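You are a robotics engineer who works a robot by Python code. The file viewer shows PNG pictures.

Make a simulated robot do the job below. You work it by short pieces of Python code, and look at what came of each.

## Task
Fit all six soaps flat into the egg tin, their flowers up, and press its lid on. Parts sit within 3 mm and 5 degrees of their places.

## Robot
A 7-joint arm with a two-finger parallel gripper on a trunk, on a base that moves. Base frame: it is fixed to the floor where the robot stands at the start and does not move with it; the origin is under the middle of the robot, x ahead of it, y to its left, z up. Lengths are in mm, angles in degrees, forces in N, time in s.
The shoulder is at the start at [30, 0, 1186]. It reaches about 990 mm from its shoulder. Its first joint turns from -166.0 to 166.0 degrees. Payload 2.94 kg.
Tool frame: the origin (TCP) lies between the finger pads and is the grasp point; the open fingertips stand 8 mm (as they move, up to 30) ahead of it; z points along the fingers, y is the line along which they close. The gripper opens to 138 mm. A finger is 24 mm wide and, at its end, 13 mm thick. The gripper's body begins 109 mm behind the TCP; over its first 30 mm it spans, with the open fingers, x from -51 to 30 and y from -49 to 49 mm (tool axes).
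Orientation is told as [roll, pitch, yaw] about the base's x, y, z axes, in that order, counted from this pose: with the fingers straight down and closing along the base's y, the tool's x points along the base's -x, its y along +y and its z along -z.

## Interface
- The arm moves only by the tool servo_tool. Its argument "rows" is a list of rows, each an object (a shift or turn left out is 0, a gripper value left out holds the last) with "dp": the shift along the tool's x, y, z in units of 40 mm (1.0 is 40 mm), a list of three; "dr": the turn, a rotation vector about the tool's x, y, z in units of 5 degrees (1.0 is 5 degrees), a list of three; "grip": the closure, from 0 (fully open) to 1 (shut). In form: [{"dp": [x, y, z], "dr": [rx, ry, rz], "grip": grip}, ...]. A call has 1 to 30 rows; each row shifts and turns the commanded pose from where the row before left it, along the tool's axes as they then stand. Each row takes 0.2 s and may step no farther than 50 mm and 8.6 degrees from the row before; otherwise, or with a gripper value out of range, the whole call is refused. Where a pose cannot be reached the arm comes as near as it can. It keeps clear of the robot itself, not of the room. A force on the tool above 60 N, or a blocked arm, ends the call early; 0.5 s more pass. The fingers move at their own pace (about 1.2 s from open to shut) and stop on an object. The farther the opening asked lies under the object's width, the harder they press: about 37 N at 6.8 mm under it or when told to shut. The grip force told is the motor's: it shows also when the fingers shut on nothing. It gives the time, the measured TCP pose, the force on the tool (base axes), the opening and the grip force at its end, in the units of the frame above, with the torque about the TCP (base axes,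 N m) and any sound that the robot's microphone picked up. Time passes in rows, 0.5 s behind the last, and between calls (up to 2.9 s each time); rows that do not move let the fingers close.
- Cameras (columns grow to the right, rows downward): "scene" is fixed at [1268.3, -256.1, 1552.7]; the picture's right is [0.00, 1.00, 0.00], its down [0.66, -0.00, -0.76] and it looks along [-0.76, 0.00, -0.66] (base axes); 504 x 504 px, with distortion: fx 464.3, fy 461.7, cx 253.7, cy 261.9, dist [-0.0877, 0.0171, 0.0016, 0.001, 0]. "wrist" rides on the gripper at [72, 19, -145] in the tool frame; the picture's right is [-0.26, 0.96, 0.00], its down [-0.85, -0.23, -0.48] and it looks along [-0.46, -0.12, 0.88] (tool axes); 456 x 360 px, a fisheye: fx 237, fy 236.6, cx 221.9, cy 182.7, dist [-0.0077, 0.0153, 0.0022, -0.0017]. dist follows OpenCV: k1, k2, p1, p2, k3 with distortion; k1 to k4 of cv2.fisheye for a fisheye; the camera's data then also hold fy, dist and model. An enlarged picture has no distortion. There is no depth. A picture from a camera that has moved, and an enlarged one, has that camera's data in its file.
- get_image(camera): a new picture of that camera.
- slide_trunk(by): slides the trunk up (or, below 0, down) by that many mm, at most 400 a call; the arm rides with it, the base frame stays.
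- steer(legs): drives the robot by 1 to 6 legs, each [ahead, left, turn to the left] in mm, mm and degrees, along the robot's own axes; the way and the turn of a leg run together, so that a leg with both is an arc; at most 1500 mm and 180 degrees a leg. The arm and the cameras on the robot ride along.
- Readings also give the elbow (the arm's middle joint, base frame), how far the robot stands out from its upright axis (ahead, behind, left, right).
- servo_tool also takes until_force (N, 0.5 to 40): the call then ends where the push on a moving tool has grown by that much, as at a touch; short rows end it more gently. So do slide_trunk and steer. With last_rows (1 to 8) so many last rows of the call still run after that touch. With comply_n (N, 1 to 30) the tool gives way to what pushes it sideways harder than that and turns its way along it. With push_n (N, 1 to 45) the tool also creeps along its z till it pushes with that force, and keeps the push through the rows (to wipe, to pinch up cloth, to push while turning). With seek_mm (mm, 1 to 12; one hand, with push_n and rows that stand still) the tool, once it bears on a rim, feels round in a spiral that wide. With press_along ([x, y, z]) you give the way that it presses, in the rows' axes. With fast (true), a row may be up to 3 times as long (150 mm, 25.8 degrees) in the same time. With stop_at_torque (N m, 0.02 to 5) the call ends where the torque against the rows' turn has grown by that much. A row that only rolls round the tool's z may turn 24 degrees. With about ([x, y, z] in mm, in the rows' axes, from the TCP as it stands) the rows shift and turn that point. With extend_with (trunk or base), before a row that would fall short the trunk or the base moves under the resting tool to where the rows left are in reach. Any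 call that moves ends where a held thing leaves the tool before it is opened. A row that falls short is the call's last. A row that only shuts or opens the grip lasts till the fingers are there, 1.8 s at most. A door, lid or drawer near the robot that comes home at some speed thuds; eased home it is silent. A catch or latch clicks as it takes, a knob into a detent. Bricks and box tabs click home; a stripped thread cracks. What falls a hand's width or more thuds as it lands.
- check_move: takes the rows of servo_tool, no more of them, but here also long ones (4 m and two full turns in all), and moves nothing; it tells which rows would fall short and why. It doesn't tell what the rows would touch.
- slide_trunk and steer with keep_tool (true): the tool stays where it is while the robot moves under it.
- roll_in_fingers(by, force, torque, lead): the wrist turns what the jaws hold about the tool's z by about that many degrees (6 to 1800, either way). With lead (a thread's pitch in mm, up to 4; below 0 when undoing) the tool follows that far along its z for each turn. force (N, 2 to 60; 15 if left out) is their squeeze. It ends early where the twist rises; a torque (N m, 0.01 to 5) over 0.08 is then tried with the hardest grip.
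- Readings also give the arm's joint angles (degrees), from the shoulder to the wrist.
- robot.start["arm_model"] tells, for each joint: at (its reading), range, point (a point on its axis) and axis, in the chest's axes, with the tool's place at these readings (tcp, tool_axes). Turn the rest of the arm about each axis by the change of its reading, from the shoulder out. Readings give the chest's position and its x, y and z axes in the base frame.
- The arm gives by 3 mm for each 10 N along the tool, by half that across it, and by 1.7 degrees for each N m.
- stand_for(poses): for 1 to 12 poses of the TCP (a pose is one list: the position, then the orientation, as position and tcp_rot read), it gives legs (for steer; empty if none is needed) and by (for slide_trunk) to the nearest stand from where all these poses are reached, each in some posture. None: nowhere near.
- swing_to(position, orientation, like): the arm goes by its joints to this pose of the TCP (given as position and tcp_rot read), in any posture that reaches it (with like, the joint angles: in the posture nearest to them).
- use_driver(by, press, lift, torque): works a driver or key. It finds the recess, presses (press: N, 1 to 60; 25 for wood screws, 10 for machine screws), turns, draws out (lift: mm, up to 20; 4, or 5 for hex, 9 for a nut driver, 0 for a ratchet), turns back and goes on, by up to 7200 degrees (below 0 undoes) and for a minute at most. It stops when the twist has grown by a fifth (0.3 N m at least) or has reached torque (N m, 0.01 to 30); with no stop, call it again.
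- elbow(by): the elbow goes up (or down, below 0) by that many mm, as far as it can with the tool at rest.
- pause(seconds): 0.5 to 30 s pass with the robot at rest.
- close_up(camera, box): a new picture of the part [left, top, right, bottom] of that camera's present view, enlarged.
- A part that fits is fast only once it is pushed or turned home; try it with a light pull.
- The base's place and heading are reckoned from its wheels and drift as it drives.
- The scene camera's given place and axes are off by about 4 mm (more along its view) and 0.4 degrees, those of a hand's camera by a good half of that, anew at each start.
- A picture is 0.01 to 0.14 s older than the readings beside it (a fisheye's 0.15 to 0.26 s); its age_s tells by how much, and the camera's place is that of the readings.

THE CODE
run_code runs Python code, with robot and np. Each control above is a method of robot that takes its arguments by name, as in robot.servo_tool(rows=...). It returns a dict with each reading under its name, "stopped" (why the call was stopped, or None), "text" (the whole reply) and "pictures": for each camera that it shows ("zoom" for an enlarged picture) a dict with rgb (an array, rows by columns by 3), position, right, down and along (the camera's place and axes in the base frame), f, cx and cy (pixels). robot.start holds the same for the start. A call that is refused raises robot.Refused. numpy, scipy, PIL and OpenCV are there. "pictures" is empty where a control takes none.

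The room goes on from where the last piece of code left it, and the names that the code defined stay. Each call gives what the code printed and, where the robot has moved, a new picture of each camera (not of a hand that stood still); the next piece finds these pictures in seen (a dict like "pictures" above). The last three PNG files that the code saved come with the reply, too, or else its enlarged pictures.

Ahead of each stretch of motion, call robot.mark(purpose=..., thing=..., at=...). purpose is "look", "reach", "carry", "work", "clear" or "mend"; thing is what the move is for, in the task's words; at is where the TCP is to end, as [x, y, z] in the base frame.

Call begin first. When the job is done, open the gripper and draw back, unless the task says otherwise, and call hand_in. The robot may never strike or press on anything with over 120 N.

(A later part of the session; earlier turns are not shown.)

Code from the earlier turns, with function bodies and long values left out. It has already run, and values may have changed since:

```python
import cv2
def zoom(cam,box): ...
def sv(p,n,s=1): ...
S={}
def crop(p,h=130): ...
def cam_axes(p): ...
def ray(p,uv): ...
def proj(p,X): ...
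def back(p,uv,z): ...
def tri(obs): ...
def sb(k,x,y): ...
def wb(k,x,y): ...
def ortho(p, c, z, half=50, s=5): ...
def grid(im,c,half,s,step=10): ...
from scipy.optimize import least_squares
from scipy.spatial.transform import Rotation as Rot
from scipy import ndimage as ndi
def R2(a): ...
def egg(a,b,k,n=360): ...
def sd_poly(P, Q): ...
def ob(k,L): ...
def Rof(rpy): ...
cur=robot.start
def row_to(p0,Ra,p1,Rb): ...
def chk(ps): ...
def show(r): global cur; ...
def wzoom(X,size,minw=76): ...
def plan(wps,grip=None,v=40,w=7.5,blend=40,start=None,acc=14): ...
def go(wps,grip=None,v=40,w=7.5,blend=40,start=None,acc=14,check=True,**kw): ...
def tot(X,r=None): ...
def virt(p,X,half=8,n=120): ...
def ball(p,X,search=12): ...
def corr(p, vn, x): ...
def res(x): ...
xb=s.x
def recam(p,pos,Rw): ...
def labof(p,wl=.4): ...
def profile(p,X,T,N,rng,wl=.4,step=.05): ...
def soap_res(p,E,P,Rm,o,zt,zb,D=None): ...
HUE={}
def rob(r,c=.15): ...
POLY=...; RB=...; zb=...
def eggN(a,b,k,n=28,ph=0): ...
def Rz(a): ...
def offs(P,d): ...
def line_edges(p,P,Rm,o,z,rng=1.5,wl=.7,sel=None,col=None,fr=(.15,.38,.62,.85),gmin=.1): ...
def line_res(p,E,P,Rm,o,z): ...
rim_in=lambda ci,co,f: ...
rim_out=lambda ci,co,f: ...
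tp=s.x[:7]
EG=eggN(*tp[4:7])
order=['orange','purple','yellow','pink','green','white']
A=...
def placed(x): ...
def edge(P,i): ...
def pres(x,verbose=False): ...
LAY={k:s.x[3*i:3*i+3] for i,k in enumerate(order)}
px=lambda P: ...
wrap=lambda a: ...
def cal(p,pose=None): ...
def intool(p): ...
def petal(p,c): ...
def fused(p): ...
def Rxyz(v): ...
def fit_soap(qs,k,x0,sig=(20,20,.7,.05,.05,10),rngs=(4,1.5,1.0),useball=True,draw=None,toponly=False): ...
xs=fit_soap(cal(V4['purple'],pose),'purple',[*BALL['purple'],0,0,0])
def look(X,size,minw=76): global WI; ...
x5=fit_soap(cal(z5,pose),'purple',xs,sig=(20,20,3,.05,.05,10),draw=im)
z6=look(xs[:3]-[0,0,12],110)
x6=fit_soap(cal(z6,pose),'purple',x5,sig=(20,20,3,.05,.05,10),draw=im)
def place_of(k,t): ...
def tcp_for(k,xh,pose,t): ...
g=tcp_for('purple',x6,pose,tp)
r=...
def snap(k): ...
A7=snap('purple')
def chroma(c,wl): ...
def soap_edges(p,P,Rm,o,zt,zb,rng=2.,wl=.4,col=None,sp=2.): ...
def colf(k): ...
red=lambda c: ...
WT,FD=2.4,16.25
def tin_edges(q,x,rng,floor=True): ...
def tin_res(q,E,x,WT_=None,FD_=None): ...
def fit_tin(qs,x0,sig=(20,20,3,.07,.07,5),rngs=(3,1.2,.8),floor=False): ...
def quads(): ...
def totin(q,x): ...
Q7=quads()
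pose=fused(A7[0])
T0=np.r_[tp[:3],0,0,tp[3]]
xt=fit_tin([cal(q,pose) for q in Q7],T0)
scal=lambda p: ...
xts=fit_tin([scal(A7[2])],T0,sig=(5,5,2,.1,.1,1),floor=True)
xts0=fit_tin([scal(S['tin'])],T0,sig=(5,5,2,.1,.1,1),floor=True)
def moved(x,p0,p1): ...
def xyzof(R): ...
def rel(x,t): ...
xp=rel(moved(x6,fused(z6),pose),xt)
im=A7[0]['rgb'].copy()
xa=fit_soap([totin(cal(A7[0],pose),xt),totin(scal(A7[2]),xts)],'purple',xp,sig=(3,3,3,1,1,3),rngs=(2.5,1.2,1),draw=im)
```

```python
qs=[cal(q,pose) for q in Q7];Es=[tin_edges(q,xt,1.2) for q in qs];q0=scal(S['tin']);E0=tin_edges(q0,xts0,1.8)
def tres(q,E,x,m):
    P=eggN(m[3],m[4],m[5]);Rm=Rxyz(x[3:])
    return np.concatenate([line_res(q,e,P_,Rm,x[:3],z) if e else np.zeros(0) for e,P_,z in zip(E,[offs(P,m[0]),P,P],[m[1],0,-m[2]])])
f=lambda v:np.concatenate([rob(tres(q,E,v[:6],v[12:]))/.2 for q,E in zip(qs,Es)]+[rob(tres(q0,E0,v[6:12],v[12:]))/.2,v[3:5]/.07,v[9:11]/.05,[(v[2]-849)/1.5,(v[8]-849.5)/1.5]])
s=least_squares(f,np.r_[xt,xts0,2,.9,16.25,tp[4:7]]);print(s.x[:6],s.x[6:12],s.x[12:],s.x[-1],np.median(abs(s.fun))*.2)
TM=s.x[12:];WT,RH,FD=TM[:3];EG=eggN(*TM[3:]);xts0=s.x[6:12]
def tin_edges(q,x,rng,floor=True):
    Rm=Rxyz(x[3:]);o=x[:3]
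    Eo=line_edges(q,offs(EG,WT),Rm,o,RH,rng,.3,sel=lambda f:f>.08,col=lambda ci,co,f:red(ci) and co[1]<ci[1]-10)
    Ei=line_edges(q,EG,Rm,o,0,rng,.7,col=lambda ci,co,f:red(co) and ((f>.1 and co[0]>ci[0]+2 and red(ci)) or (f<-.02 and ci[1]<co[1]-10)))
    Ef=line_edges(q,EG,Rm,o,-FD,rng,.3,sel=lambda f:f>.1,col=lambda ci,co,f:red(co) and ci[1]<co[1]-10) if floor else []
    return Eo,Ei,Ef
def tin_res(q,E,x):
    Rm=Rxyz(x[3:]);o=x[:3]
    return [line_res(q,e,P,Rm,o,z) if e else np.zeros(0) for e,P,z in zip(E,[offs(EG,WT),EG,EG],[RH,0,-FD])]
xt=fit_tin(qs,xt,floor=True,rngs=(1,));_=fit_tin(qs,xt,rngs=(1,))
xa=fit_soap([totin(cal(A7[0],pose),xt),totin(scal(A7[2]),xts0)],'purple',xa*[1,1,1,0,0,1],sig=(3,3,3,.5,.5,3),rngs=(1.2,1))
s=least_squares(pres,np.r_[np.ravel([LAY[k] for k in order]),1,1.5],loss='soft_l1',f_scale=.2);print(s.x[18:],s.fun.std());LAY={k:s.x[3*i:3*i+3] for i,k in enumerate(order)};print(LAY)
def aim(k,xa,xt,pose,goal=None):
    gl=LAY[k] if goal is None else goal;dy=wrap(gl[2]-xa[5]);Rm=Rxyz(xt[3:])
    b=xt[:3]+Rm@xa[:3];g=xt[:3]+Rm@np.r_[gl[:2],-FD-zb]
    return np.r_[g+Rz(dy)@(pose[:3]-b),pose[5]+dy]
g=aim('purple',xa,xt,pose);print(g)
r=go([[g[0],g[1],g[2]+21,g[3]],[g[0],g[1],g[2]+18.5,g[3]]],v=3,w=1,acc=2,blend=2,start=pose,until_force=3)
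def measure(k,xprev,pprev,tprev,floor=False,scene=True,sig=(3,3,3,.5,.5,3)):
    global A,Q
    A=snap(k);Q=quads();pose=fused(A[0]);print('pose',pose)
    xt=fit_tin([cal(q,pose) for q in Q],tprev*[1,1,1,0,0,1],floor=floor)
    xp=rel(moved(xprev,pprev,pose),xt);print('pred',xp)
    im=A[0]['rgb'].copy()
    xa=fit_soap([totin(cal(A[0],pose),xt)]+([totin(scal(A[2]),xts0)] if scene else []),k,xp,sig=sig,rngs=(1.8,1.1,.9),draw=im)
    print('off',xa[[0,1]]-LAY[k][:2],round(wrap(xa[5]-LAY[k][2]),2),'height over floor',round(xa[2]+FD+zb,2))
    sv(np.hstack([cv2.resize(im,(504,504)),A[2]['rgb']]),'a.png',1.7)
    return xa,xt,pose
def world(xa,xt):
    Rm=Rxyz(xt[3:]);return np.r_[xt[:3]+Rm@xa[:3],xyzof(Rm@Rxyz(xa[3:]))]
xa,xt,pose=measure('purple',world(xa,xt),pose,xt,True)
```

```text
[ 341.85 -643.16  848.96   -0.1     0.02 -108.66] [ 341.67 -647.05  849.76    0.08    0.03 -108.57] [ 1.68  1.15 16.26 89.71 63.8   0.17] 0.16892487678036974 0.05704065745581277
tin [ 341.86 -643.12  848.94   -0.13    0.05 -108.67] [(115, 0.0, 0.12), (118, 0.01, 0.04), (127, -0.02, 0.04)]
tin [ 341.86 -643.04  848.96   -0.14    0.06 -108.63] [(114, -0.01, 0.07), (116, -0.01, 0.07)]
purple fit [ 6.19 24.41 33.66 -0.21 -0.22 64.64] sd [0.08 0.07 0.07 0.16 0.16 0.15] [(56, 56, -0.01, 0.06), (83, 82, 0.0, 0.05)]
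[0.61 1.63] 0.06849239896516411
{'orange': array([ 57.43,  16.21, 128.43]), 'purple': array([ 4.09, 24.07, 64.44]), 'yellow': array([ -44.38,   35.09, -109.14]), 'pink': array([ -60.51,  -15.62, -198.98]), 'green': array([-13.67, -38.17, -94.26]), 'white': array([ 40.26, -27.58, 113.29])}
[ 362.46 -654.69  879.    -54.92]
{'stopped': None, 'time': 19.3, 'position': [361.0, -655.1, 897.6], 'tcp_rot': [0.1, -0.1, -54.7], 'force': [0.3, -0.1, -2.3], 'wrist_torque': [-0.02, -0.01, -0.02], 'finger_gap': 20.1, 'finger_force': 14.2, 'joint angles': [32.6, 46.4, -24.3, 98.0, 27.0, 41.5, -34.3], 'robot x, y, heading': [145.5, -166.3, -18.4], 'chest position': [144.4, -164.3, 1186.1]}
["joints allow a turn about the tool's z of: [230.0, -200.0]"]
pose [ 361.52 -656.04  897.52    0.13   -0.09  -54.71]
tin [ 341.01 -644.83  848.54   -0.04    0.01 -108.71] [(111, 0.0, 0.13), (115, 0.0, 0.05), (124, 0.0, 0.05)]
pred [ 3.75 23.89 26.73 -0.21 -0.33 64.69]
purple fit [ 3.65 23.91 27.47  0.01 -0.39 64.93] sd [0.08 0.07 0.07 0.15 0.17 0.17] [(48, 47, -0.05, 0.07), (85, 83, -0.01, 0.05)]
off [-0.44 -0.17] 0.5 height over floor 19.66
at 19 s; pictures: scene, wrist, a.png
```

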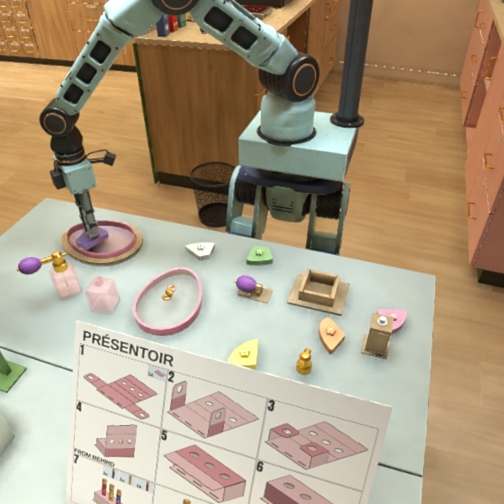

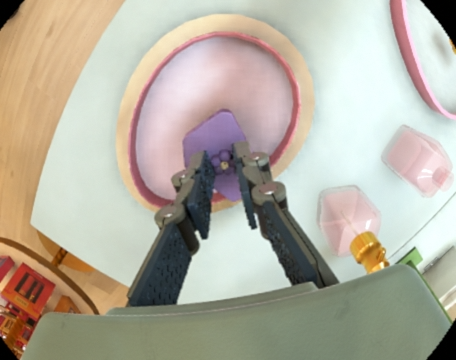

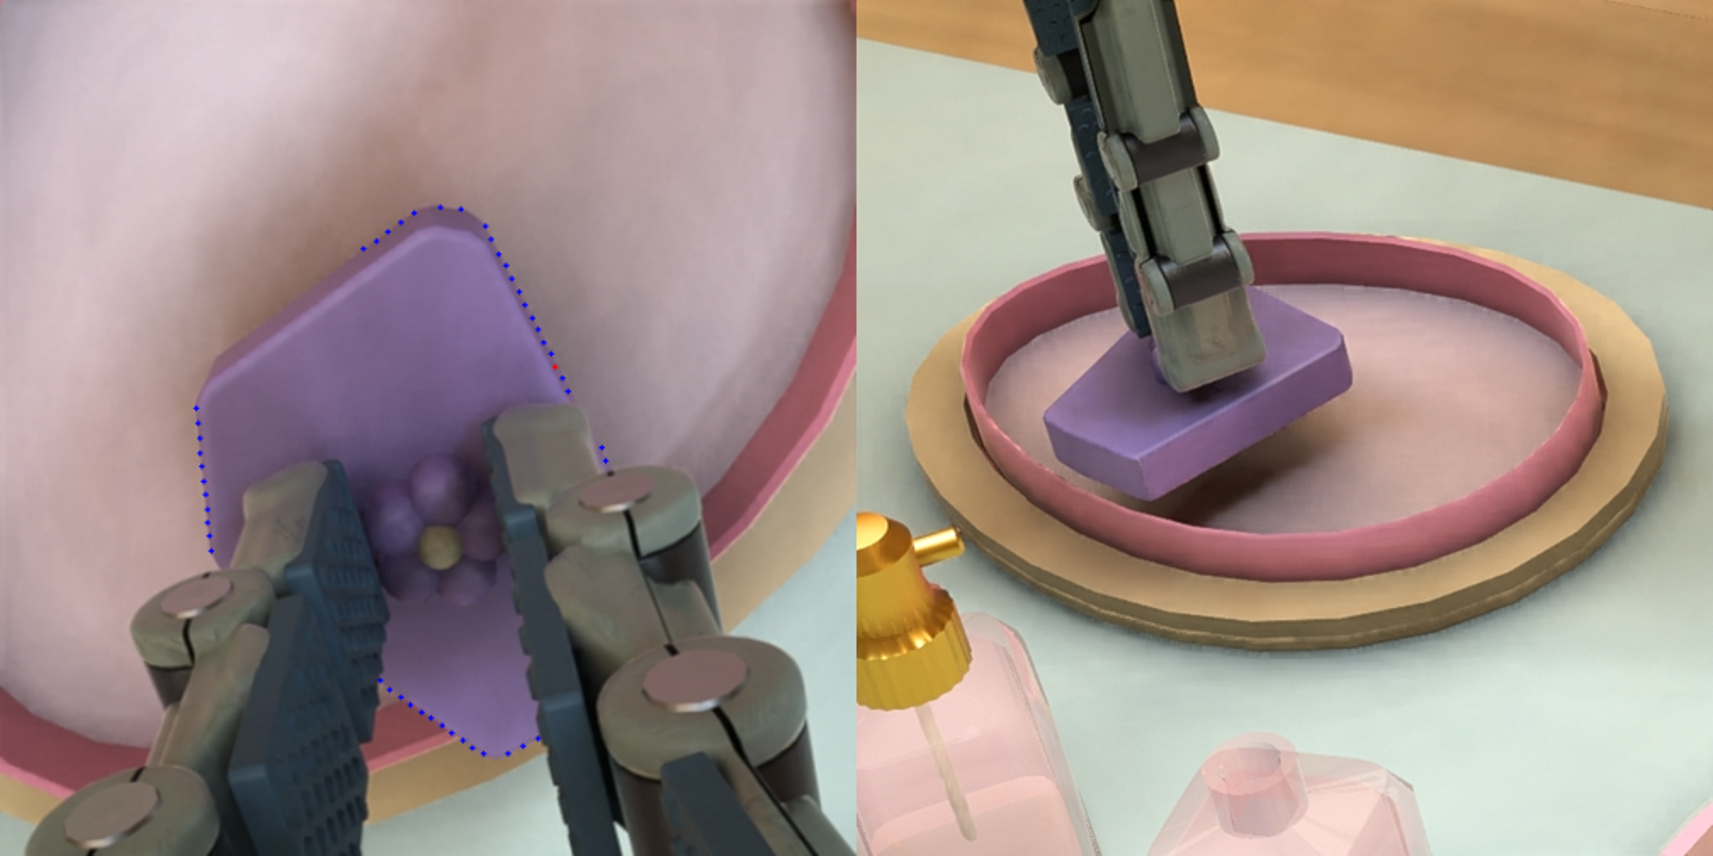

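```python
g=aim('purple',xa,xt,pose);print(g)
r=go([[g[0],g[1],g[2]+17,g[3]],[g[0],g[1],g[2]+.2,g[3]]],v=3.5,w=1,acc=1.5,blend=2,start=pose,until_force=4)
xa,xt,pose=measure('purple',world(xa,xt),pose,xt,True)
```

```text
[ 361.54 -656.51  877.86  -55.2 ]
{'stopped': None, 'time': 21.2, 'position': [361.0, -658.1, 880.6], 'tcp_rot': [-0.2, 0.2, -55.2], 'force': [-0.5, -0.5, -0.5], 'wrist_torque': [0.01, -0.01, -0.02], 'finger_gap': 20.1, 'finger_force': 13.6, 'joint angles': [33.0, 48.6, -23.7, 97.4, 27.5, 40.0, -33.9], 'robot x, y, heading': [145.5, -166.3, -18.4], 'chest position': [144.4, -164.3, 1186.1]}
["joints allow a turn about the tool's z of: [230.0, -200.0]"]
pose [ 361.49 -657.62  880.33   -0.23    0.19  -55.18]
tin [ 340.9  -645.13  848.17   -0.06    0.02 -108.64] [(110, -0.05, 0.07), (111, 0.0, 0.05), (116, -0.0, 0.05)]
pred [ 4.91 24.22 10.65 -0.43 -0.48 64.38]
purple fit [ 5.14 24.23 10.01 -0.6  -0.23 64.23] sd [0.09 0.09 0.08 0.21 0.19 0.18] [(48, 41, -0.06, 0.06), (57, 57, -0.0, 0.05)]
off [1.05 0.16] -0.2 height over floor 2.21
at 21 s; pictures: scene, wrist, a.png
```

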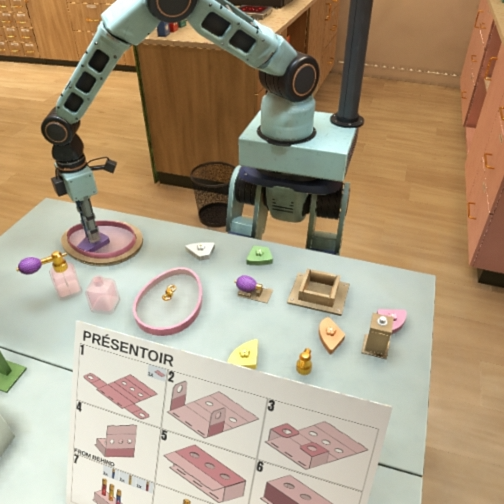

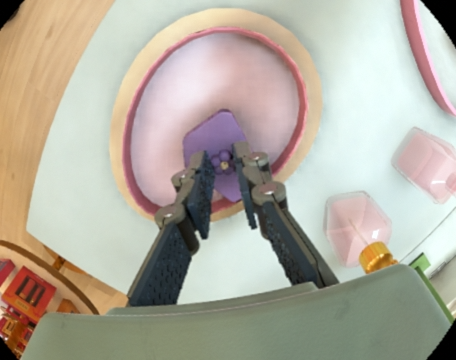

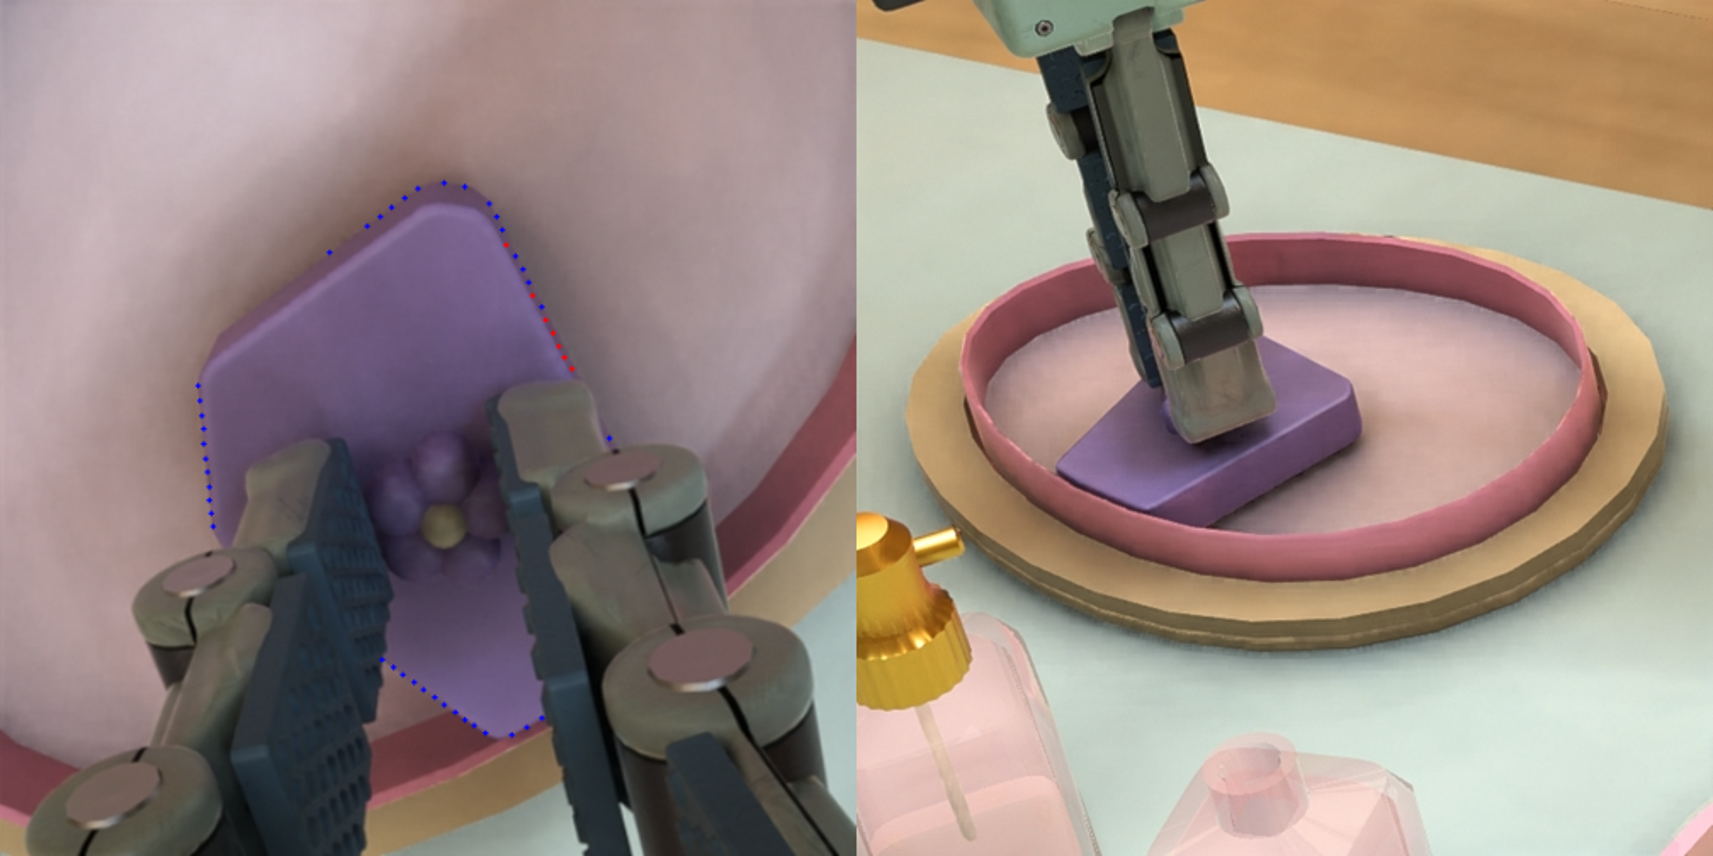

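```python
g=aim('purple',xa,xt,pose);print(g)
r=go([[g[0],g[1],g[2]+.2,g[3]]],v=1.5,w=1,acc=1.5,blend=2,start=pose,until_force=4)
print(r['text'])
xa,xt,pose=measure('purple',world(xa,xt),pose,xt,True)
```

```text
[ 361.67 -656.57  878.12  -54.98]
{'stopped': None, 'time': 22.0, 'position': [362.2, -657.0, 877.6], 'tcp_rot': [0.2, -0.1, -55.1], 'force': [1.3, -0.6, 2.6], 'wrist_torque': [0.09, -0.06, -0.03], 'finger_gap': 20.1, 'finger_force': 13.9, 'joint angles': [33.3, 48.6, -23.2, 97.6, 27.9, 39.6, -34.3], 'robot x, y, heading': [145.5, -166.3, -18.4], 'chest position': [144.3, -164.1, 1186.2]}
["joints allow a turn about the tool's z of: [230.0, -200.0]"]
time: 22.0
position: [362.2, -657.0, 877.6]
tcp_rot: [0.2, -0.1, -55.1]
force: [1.3, -0.6, 2.6]
wrist_torque: [0.09, -0.06, -0.03]
finger_gap: 20.1
finger_force: 13.9
joint angles: [33.3, 48.6, -23.2, 97.6, 27.9, 39.6, -34.3]
elbow: [345.5, -410.0, 1400.4]
joints allow a turn about the tool's z of: [230.0, -200.0]
trunk travel left (down, up): [-406.0, 47.0]
robot x, y, heading: [145.5, -166.3, -18.4]
stands out: [413.0, 283.0, 283.0, 455.0]
chest position: [144.3, -164.1, 1186.2]
chest axes: [[0.95, -0.3122, 0.0002], [0.3122, 0.95, -0.0001], [-0.0001, 0.0001, 1.0]]
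pose [ 362.62 -656.67  877.96    0.14   -0.11  -55.08]
tin [ 342.06 -644.4   848.58   -0.01   -0.06 -108.49] [(111, -0.0, 0.11), (112, 0.05, 0.05), (114, -0.05, 0.05)]
pred [ 4.95 24.31  7.22 -0.19 -0.19 64.19]
purple fit [ 5.15 24.37  6.48 -0.67 -0.07 63.59] sd [0.1  0.1  0.1  0.24 0.2  0.21] [(47, 33, -0.06, 0.1), (56, 55, 0.0, 0.05)]
off [1.06 0.3 ] -0.85 height over floor -1.33
at 22 s; pictures: scene, wrist, a.png
```

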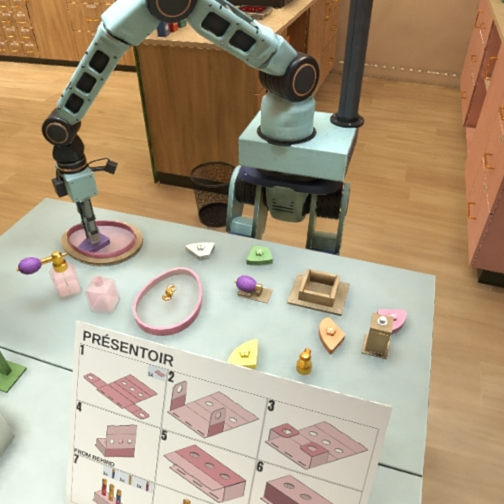

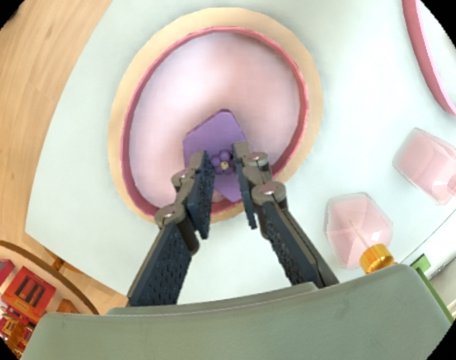

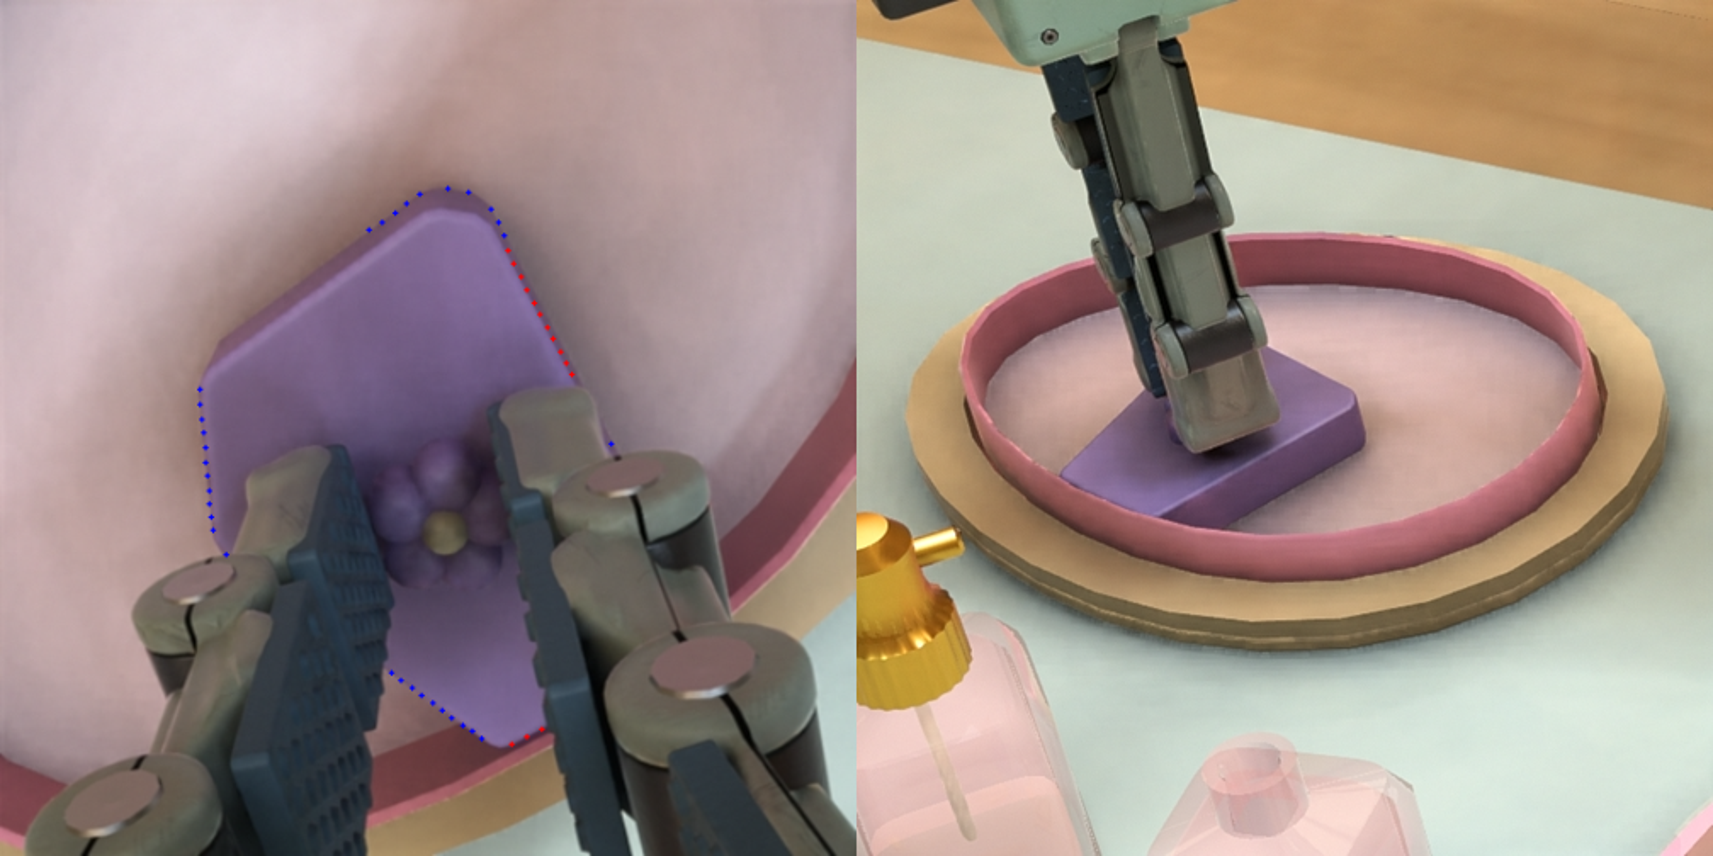

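```python
print(xts0)
_=fit_tin([scal(A[2])],xts0,sig=(5,5,.01,.01,.01,1),floor=True,rngs=(1.5,1))
_=fit_tin([scal(A7[2])],xts0,sig=(5,5,.01,.01,.01,1),floor=True,rngs=(1.5,1))
_=fit_tin([scal(S['tin'])],xts0,sig=(5,5,.01,.01,.01,1),floor=True,rngs=(1.5,1))
for zz in [6.5,7.2,7.8]:
    x_=np.r_[xa[:2],zz,0,0,xa[5]]
    fit_soap([totin(cal(A[0],pose),xt)],'purple',x_,sig=(3,3,.01,.01,.01,3),rngs=(1.2,1))
    fit_soap([totin(scal(A[2]),xts0)],'purple',x_,sig=(3,3,.01,.01,.01,3),rngs=(1.5,1),useball=False)
d=np.abs(A[2]['rgb'].astype(int)-A7[2]['rgb'].astype(int));sv(np.clip(d*4,0,255).astype(np.uint8),'a.png',2)
def overlay(q,z,extra={},half=100,s=6):
    im=ortho(q,[0,0],z,half,s);px=lambda P:np.round((np.c_[P[:,1],P[:,0]]*s+half*s)*16).astype(np.int32)
    cv2.polylines(im,[px(EG)],True,(0,0,255),1,cv2.LINE_AA,4)
    for k in order: cv2.polylines(im,[px(POLY[k]@R2(LAY[k][2]).T+LAY[k][:2])],True,(0,120,0),1,cv2.LINE_AA,4)
    return im[:,25*s:-25*s]
sv(np.hstack([overlay(totin(cal(A[1],pose),xt),-1.5),overlay(totin(scal(A[2]),xts0),-1.5)]),'b.png')
```

```text
[ 341.67 -647.05  849.76    0.08    0.03 -108.57]
tin [ 341.88 -647.25  849.76    0.09    0.02 -108.52] [(43, -0.07, 0.09), (82, -0.01, 0.08), (1, -0.11, 0.0)]
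tin [ 341.72 -647.05  849.76    0.09    0.03 -108.53] [(43, -0.0, 0.09), (93, 0.0, 0.08), (1, -0.27, 0.0)]
tin [ 341.66 -647.06  849.76    0.09    0.03 -108.58] [(52, 0.0, 0.09), (100, -0.0, 0.08), (45, 0.0, 0.07)]
purple fit [ 5.25 24.34  6.5   0.   -0.   63.86] sd [0.06 0.08 0.01 0.01 0.01 0.19] [(47, 33, -0.01, 0.05)]
purple fit [ 4.96 23.97  6.5  -0.   -0.   63.99] sd [0.07 0.08 0.01 0.01 0.01 0.2 ] [(55, 55, -0.0, 0.01)]
purple fit [ 5.02 24.32  7.2   0.   -0.   64.06] sd [0.06 0.08 0.01 0.01 0.01 0.19] [(47, 36, -0.05, 0.06)]
purple fit [ 4.34 24.71  7.2  -0.   -0.   64.08] sd [0.07 0.08 0.01 0.01 0.01 0.2 ] [(57, 57, 0.0, 0.01)]
purple fit [ 4.81 24.25  7.8   0.   -0.   64.18] sd [0.07 0.08 0.01 0.01 0.01 0.2 ] [(47, 36, -0.07, 0.07)]
purple fit [ 3.78 25.35  7.8  -0.   -0.   64.13] sd [0.07 0.08 0.01 0.01 0.01 0.21] [(57, 57, -0.0, 0.04)]
at 22 s; pictures: a.png, b.png
```

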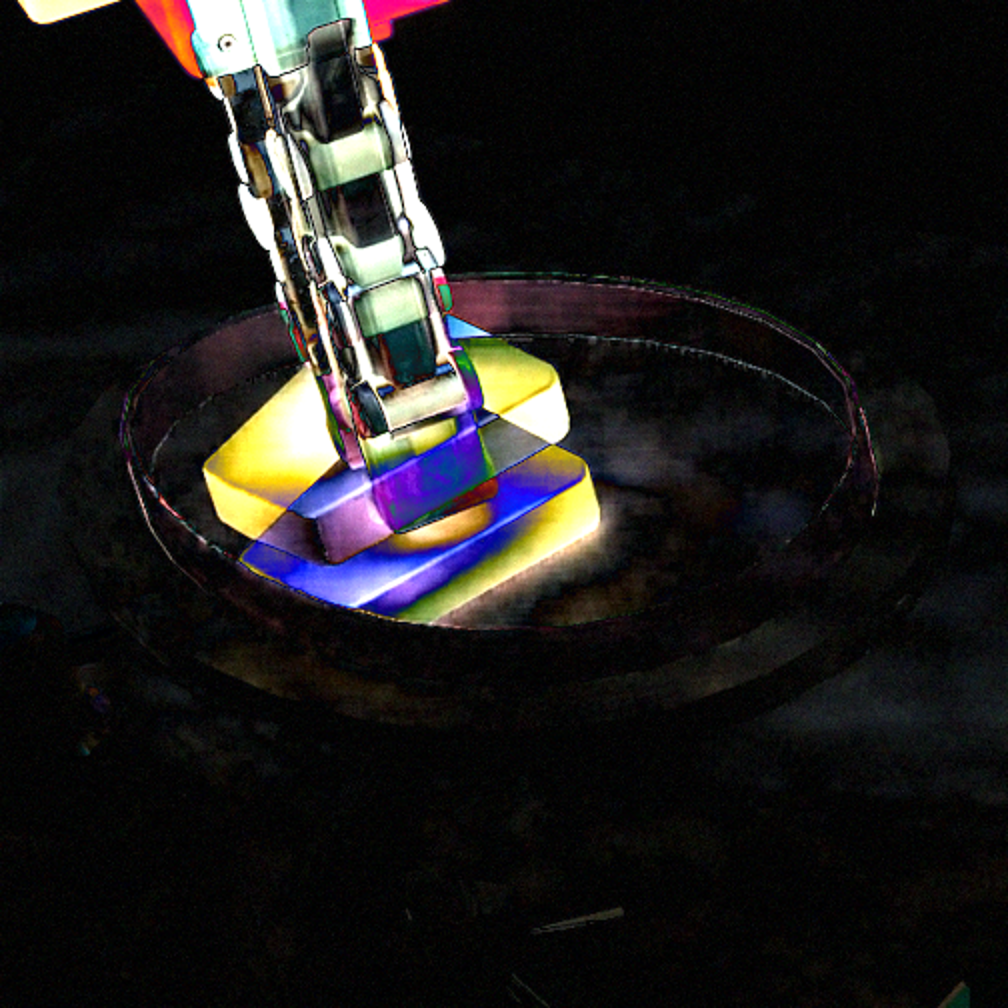

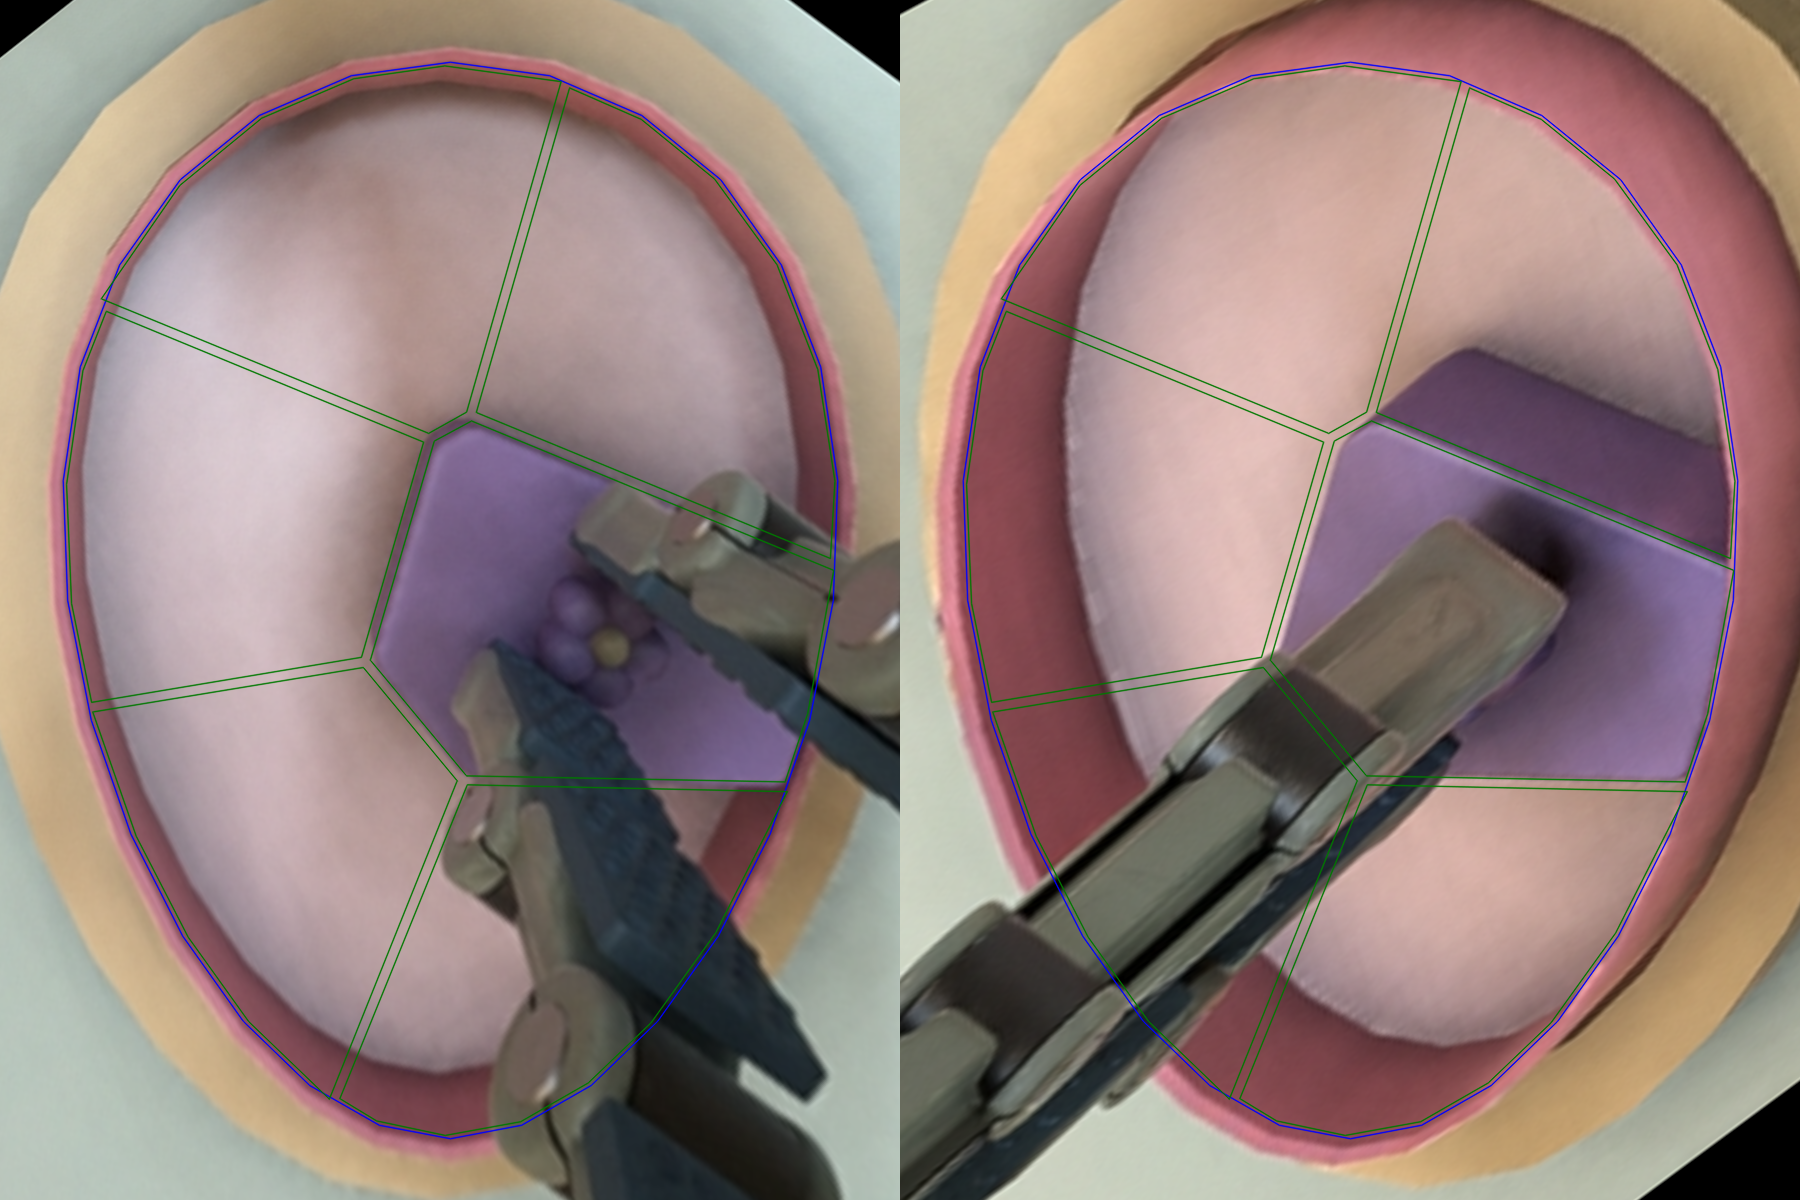

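```python
ZR=6.8
LOG=[]
def nudge(steps,**kw):
    """steps: (dx,dy,dz,dyaw) in the tin's axes, one row each"""
    Rt=Rof(cur['tcp_rot']);rows=[]
    for s_ in steps:
        d=Rz(tp[3])@np.array(s_[:3],float);Rn=Rz(s_[3])@Rt;rows.append(row_to(np.zeros(3),Rt,d,Rn));Rt=Rn
    r=robot.servo_tool(rows=rows,**kw);show(r);return r
def measure(k,xprev,pprev,tprev,floor=False,scene=True,sig=(3,3,3,.4,.4,3)):
    global A,Q,xts
    A=snap(k);Q=quads();pose=fused(A[0]);print('pose',pose)
    xt=fit_tin([cal(q,pose) for q in Q],tprev*[1,1,1,0,0,1],floor=floor)
    xts=fit_tin([scal(A[2])],xts0,sig=(5,5,.01,.01,.01,1),floor=floor,rngs=(2,1))
    xp=rel(moved(xprev,pprev,pose),xt);print('pred',xp)
    im=A[0]['rgb'].copy()
    xa=fit_soap([totin(cal(A[0],pose),xt)]+([totin(scal(A[2]),xts)] if scene else []),k,xp,sig=sig,rngs=(1.8,1.1,.9),draw=im)
    print('off',xa[[0,1]]-LAY[k][:2],round(wrap(xa[5]-LAY[k][2]),2),'height over floor',round(xa[2]-ZR,2))
    sv(np.hstack([cv2.resize(im,(504,504)),A[2]['rgb']]),'a.png',1.7)
    LOG.append((k,xa,xt,pose,cur['joint angles']))
    return xa,xt,pose
r=nudge([(-.9,-.15,.4,.4)])
xa,xt,pose=measure('purple',x6,fused(z6),xt,True)
```

```text
{'stopped': None, 'time': 22.4, 'position': [362.7, -654.7, 878.9], 'tcp_rot': [0.3, -0.1, -54.8], 'force': [0.1, -0.3, -0.2], 'wrist_torque': [-0.04, 0.0, 0.0], 'finger_gap': 20.1, 'finger_force': 14.1, 'joint angles': [33.5, 48.4, -23.0, 97.9, 27.8, 39.4, -34.9], 'robot x, y, heading': [145.5, -166.3, -18.4], 'chest position': [144.4, -164.2, 1186.1]}
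["joints allow a turn about the tool's z of: [230.0, -200.0]"]
pose [ 362.95 -654.67  879.08    0.3    -0.11  -54.72]
tin [ 341.48 -643.18  850.04   -0.06    0.02 -108.17] [(112, -0.05, 0.07), (113, -0.0, 0.05), (112, -0.0, 0.05)]
tin [ 341.89 -647.24  849.76    0.09    0.02 -108.52] [(43, -0.06, 0.06), (82, -0.0, 0.07), (1, -0.15, 0.0)]
pred [ 4.39 24.95  6.03  0.16  0.07 64.19]
purple fit [ 4.03 24.84  7.   -0.    0.51 64.37] sd [0.11 0.09 0.1  0.26 0.18 0.2 ] [(49, 42, -0.05, 0.1), (59, 40, -0.0, 0.1)]
off [-0.06  0.77] -0.07 height over floor 0.2
at 22 s; pictures: scene, wrist, a.png
```

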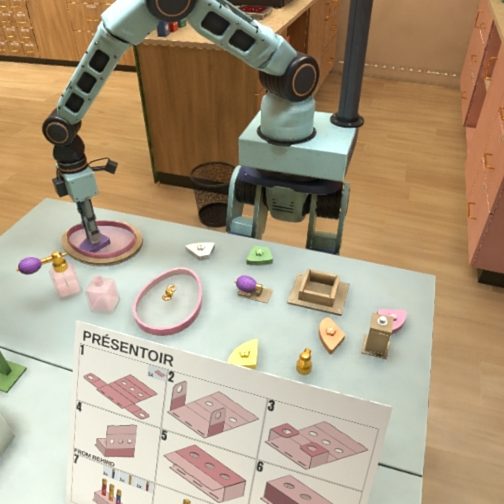

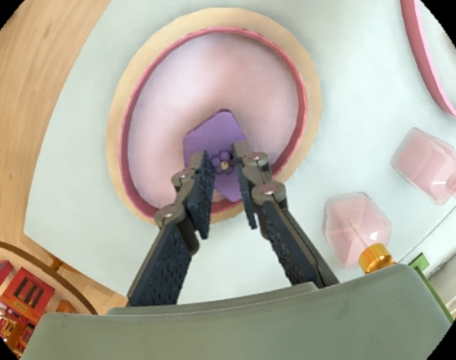

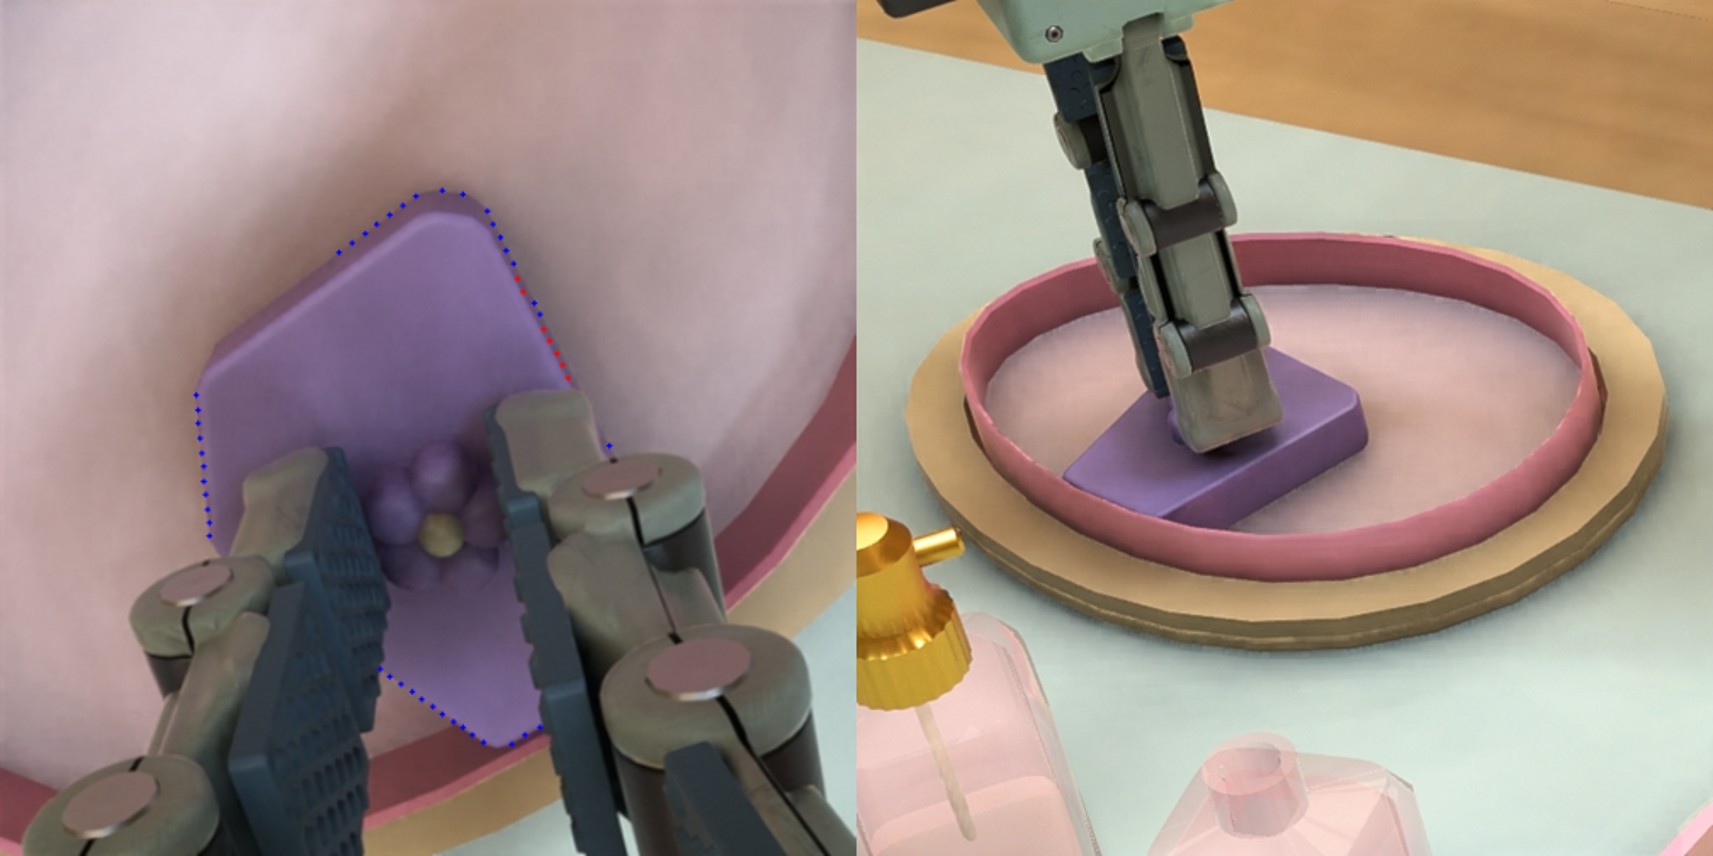

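```python
r=robot.get_image(camera='wrist');print(r['text'],r['pictures']['wrist']['age_s'],r['pictures']['wrist']['position'],A[0]['position'],[q['position'] for q in Q],[q['age_s'] for q in Q])
xa,xt,pose=measure('purple',x6,fused(z6),xt,True)
```

```text
taken 0.184 [ 336.8 -585.2 1024. ] [ 336.8 -585.2 1024. ] [array([ 336.8, -585.2, 1024. ]), array([ 336.8, -585.2, 1024. ]), array([ 336.8, -585.2, 1024. ]), array([ 336.8, -585.2, 1024. ])] [0.184, 0.184, 0.184, 0.184]
pose [ 362.95 -654.67  879.08    0.3    -0.11  -54.72]
tin [ 341.49 -643.18  850.03   -0.06    0.02 -108.18] [(112, -0.05, 0.07), (113, 0.0, 0.05), (115, -0.0, 0.05)]
tin [ 341.88 -647.24  849.76    0.09    0.02 -108.52] [(43, -0.07, 0.07), (83, -0.01, 0.07), (1, -0.09, 0.0)]
pred [ 4.38 24.95  6.04  0.16  0.07 64.2 ]
purple fit [ 4.04 24.86  6.96 -0.03  0.49 64.33] sd [0.11 0.09 0.1  0.26 0.18 0.21] [(50, 41, -0.05, 0.1), (59, 40, -0.0, 0.1)]
off [-0.05  0.79] -0.1 height over floor 0.16
at 22 s; pictures: a.png
```

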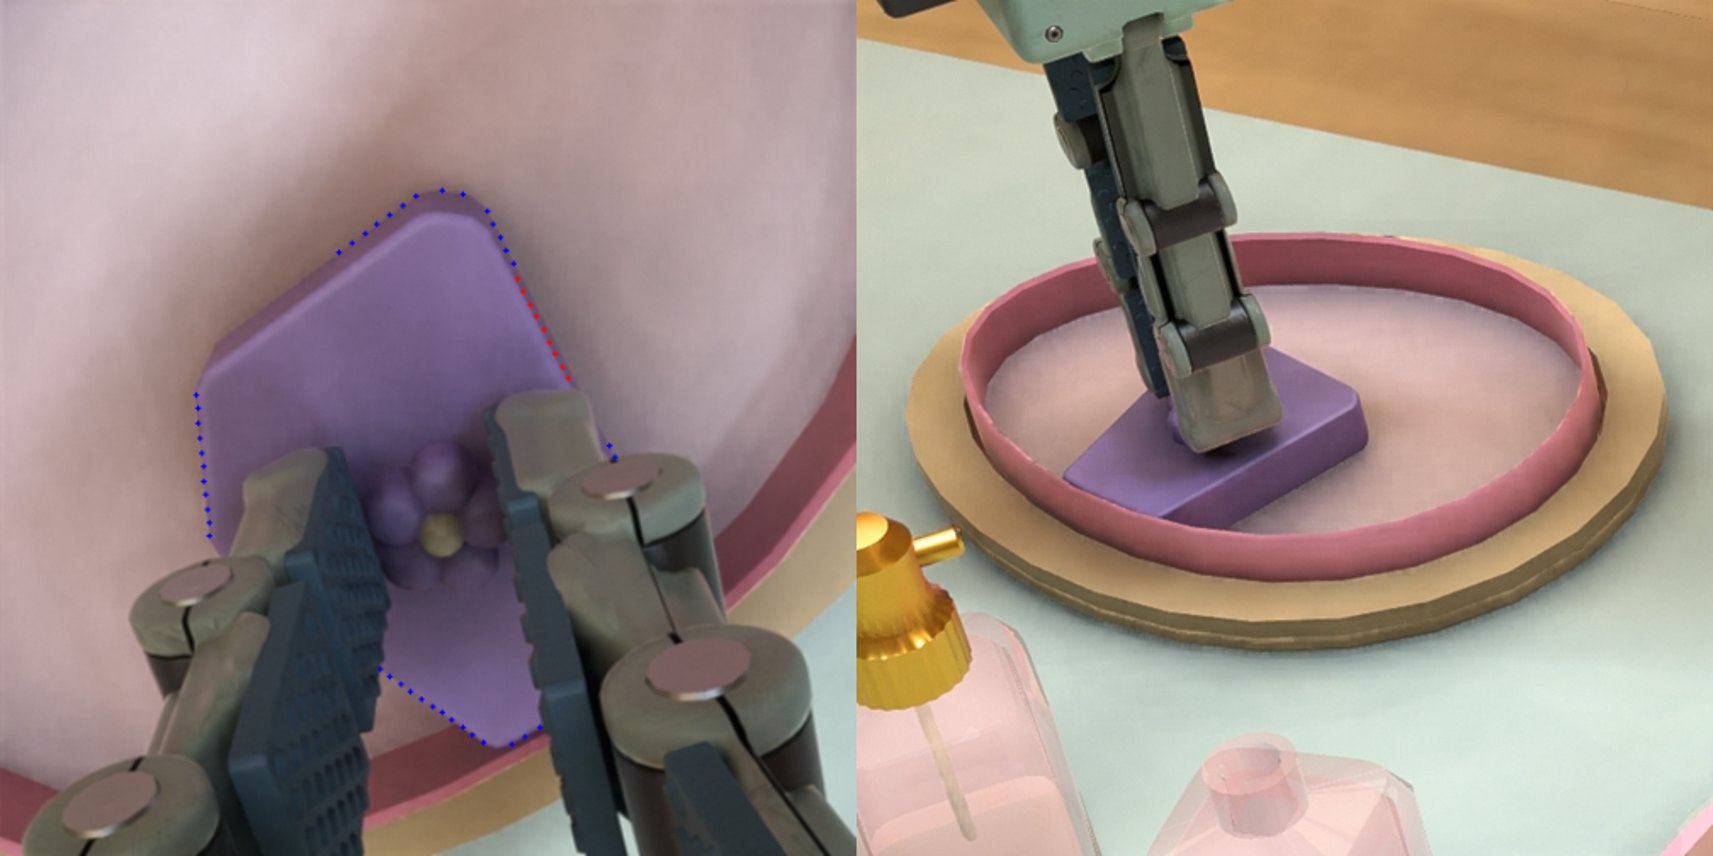

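```python
show(robot.pause(seconds=0.5))
xa,xt,pose=measure('purple',x6,fused(z6),xt,True)
```

```text
{'stopped': None, 'time': 22.9, 'position': [362.7, -654.6, 878.9], 'tcp_rot': [0.2, -0.1, -54.8], 'force': [0.2, -0.1, 0.7], 'wrist_torque': [0.03, 0.0, 0.01], 'finger_gap': 20.1, 'finger_force': 14.0, 'joint angles': [33.5, 48.4, -23.0, 97.9, 27.8, 39.4, -34.8], 'robot x, y, heading': [145.5, -166.3, -18.4], 'chest position': [144.4, -164.2, 1186.1]}
['mean force: [0.09, 0.02, 0.15]']
pose [ 362.99 -654.6   879.07    0.24   -0.1   -54.71]
tin [ 341.69 -644.    850.06   -0.06    0.03 -108.66] [(113, -0.05, 0.07), (115, 0.0, 0.05), (109, -0.0, 0.05)]
tin [ 341.88 -647.23  849.76    0.09    0.02 -108.52] [(43, -0.07, 0.07), (81, 0.0, 0.08), (3, -0.08, 0.02)]
pred [ 3.41 24.53  6.    0.13  0.04 64.68]
purple fit [ 2.82 24.38  7.54  0.07  0.09 64.86] sd [0.09 0.1  0.08 0.21 0.17 0.18] [(46, 34, -0.1, 0.1), (61, 60, -0.0, 0.04)]
off [-1.27  0.3 ] 0.42 height over floor 0.74
at 23 s; pictures: scene, wrist, a.png
```

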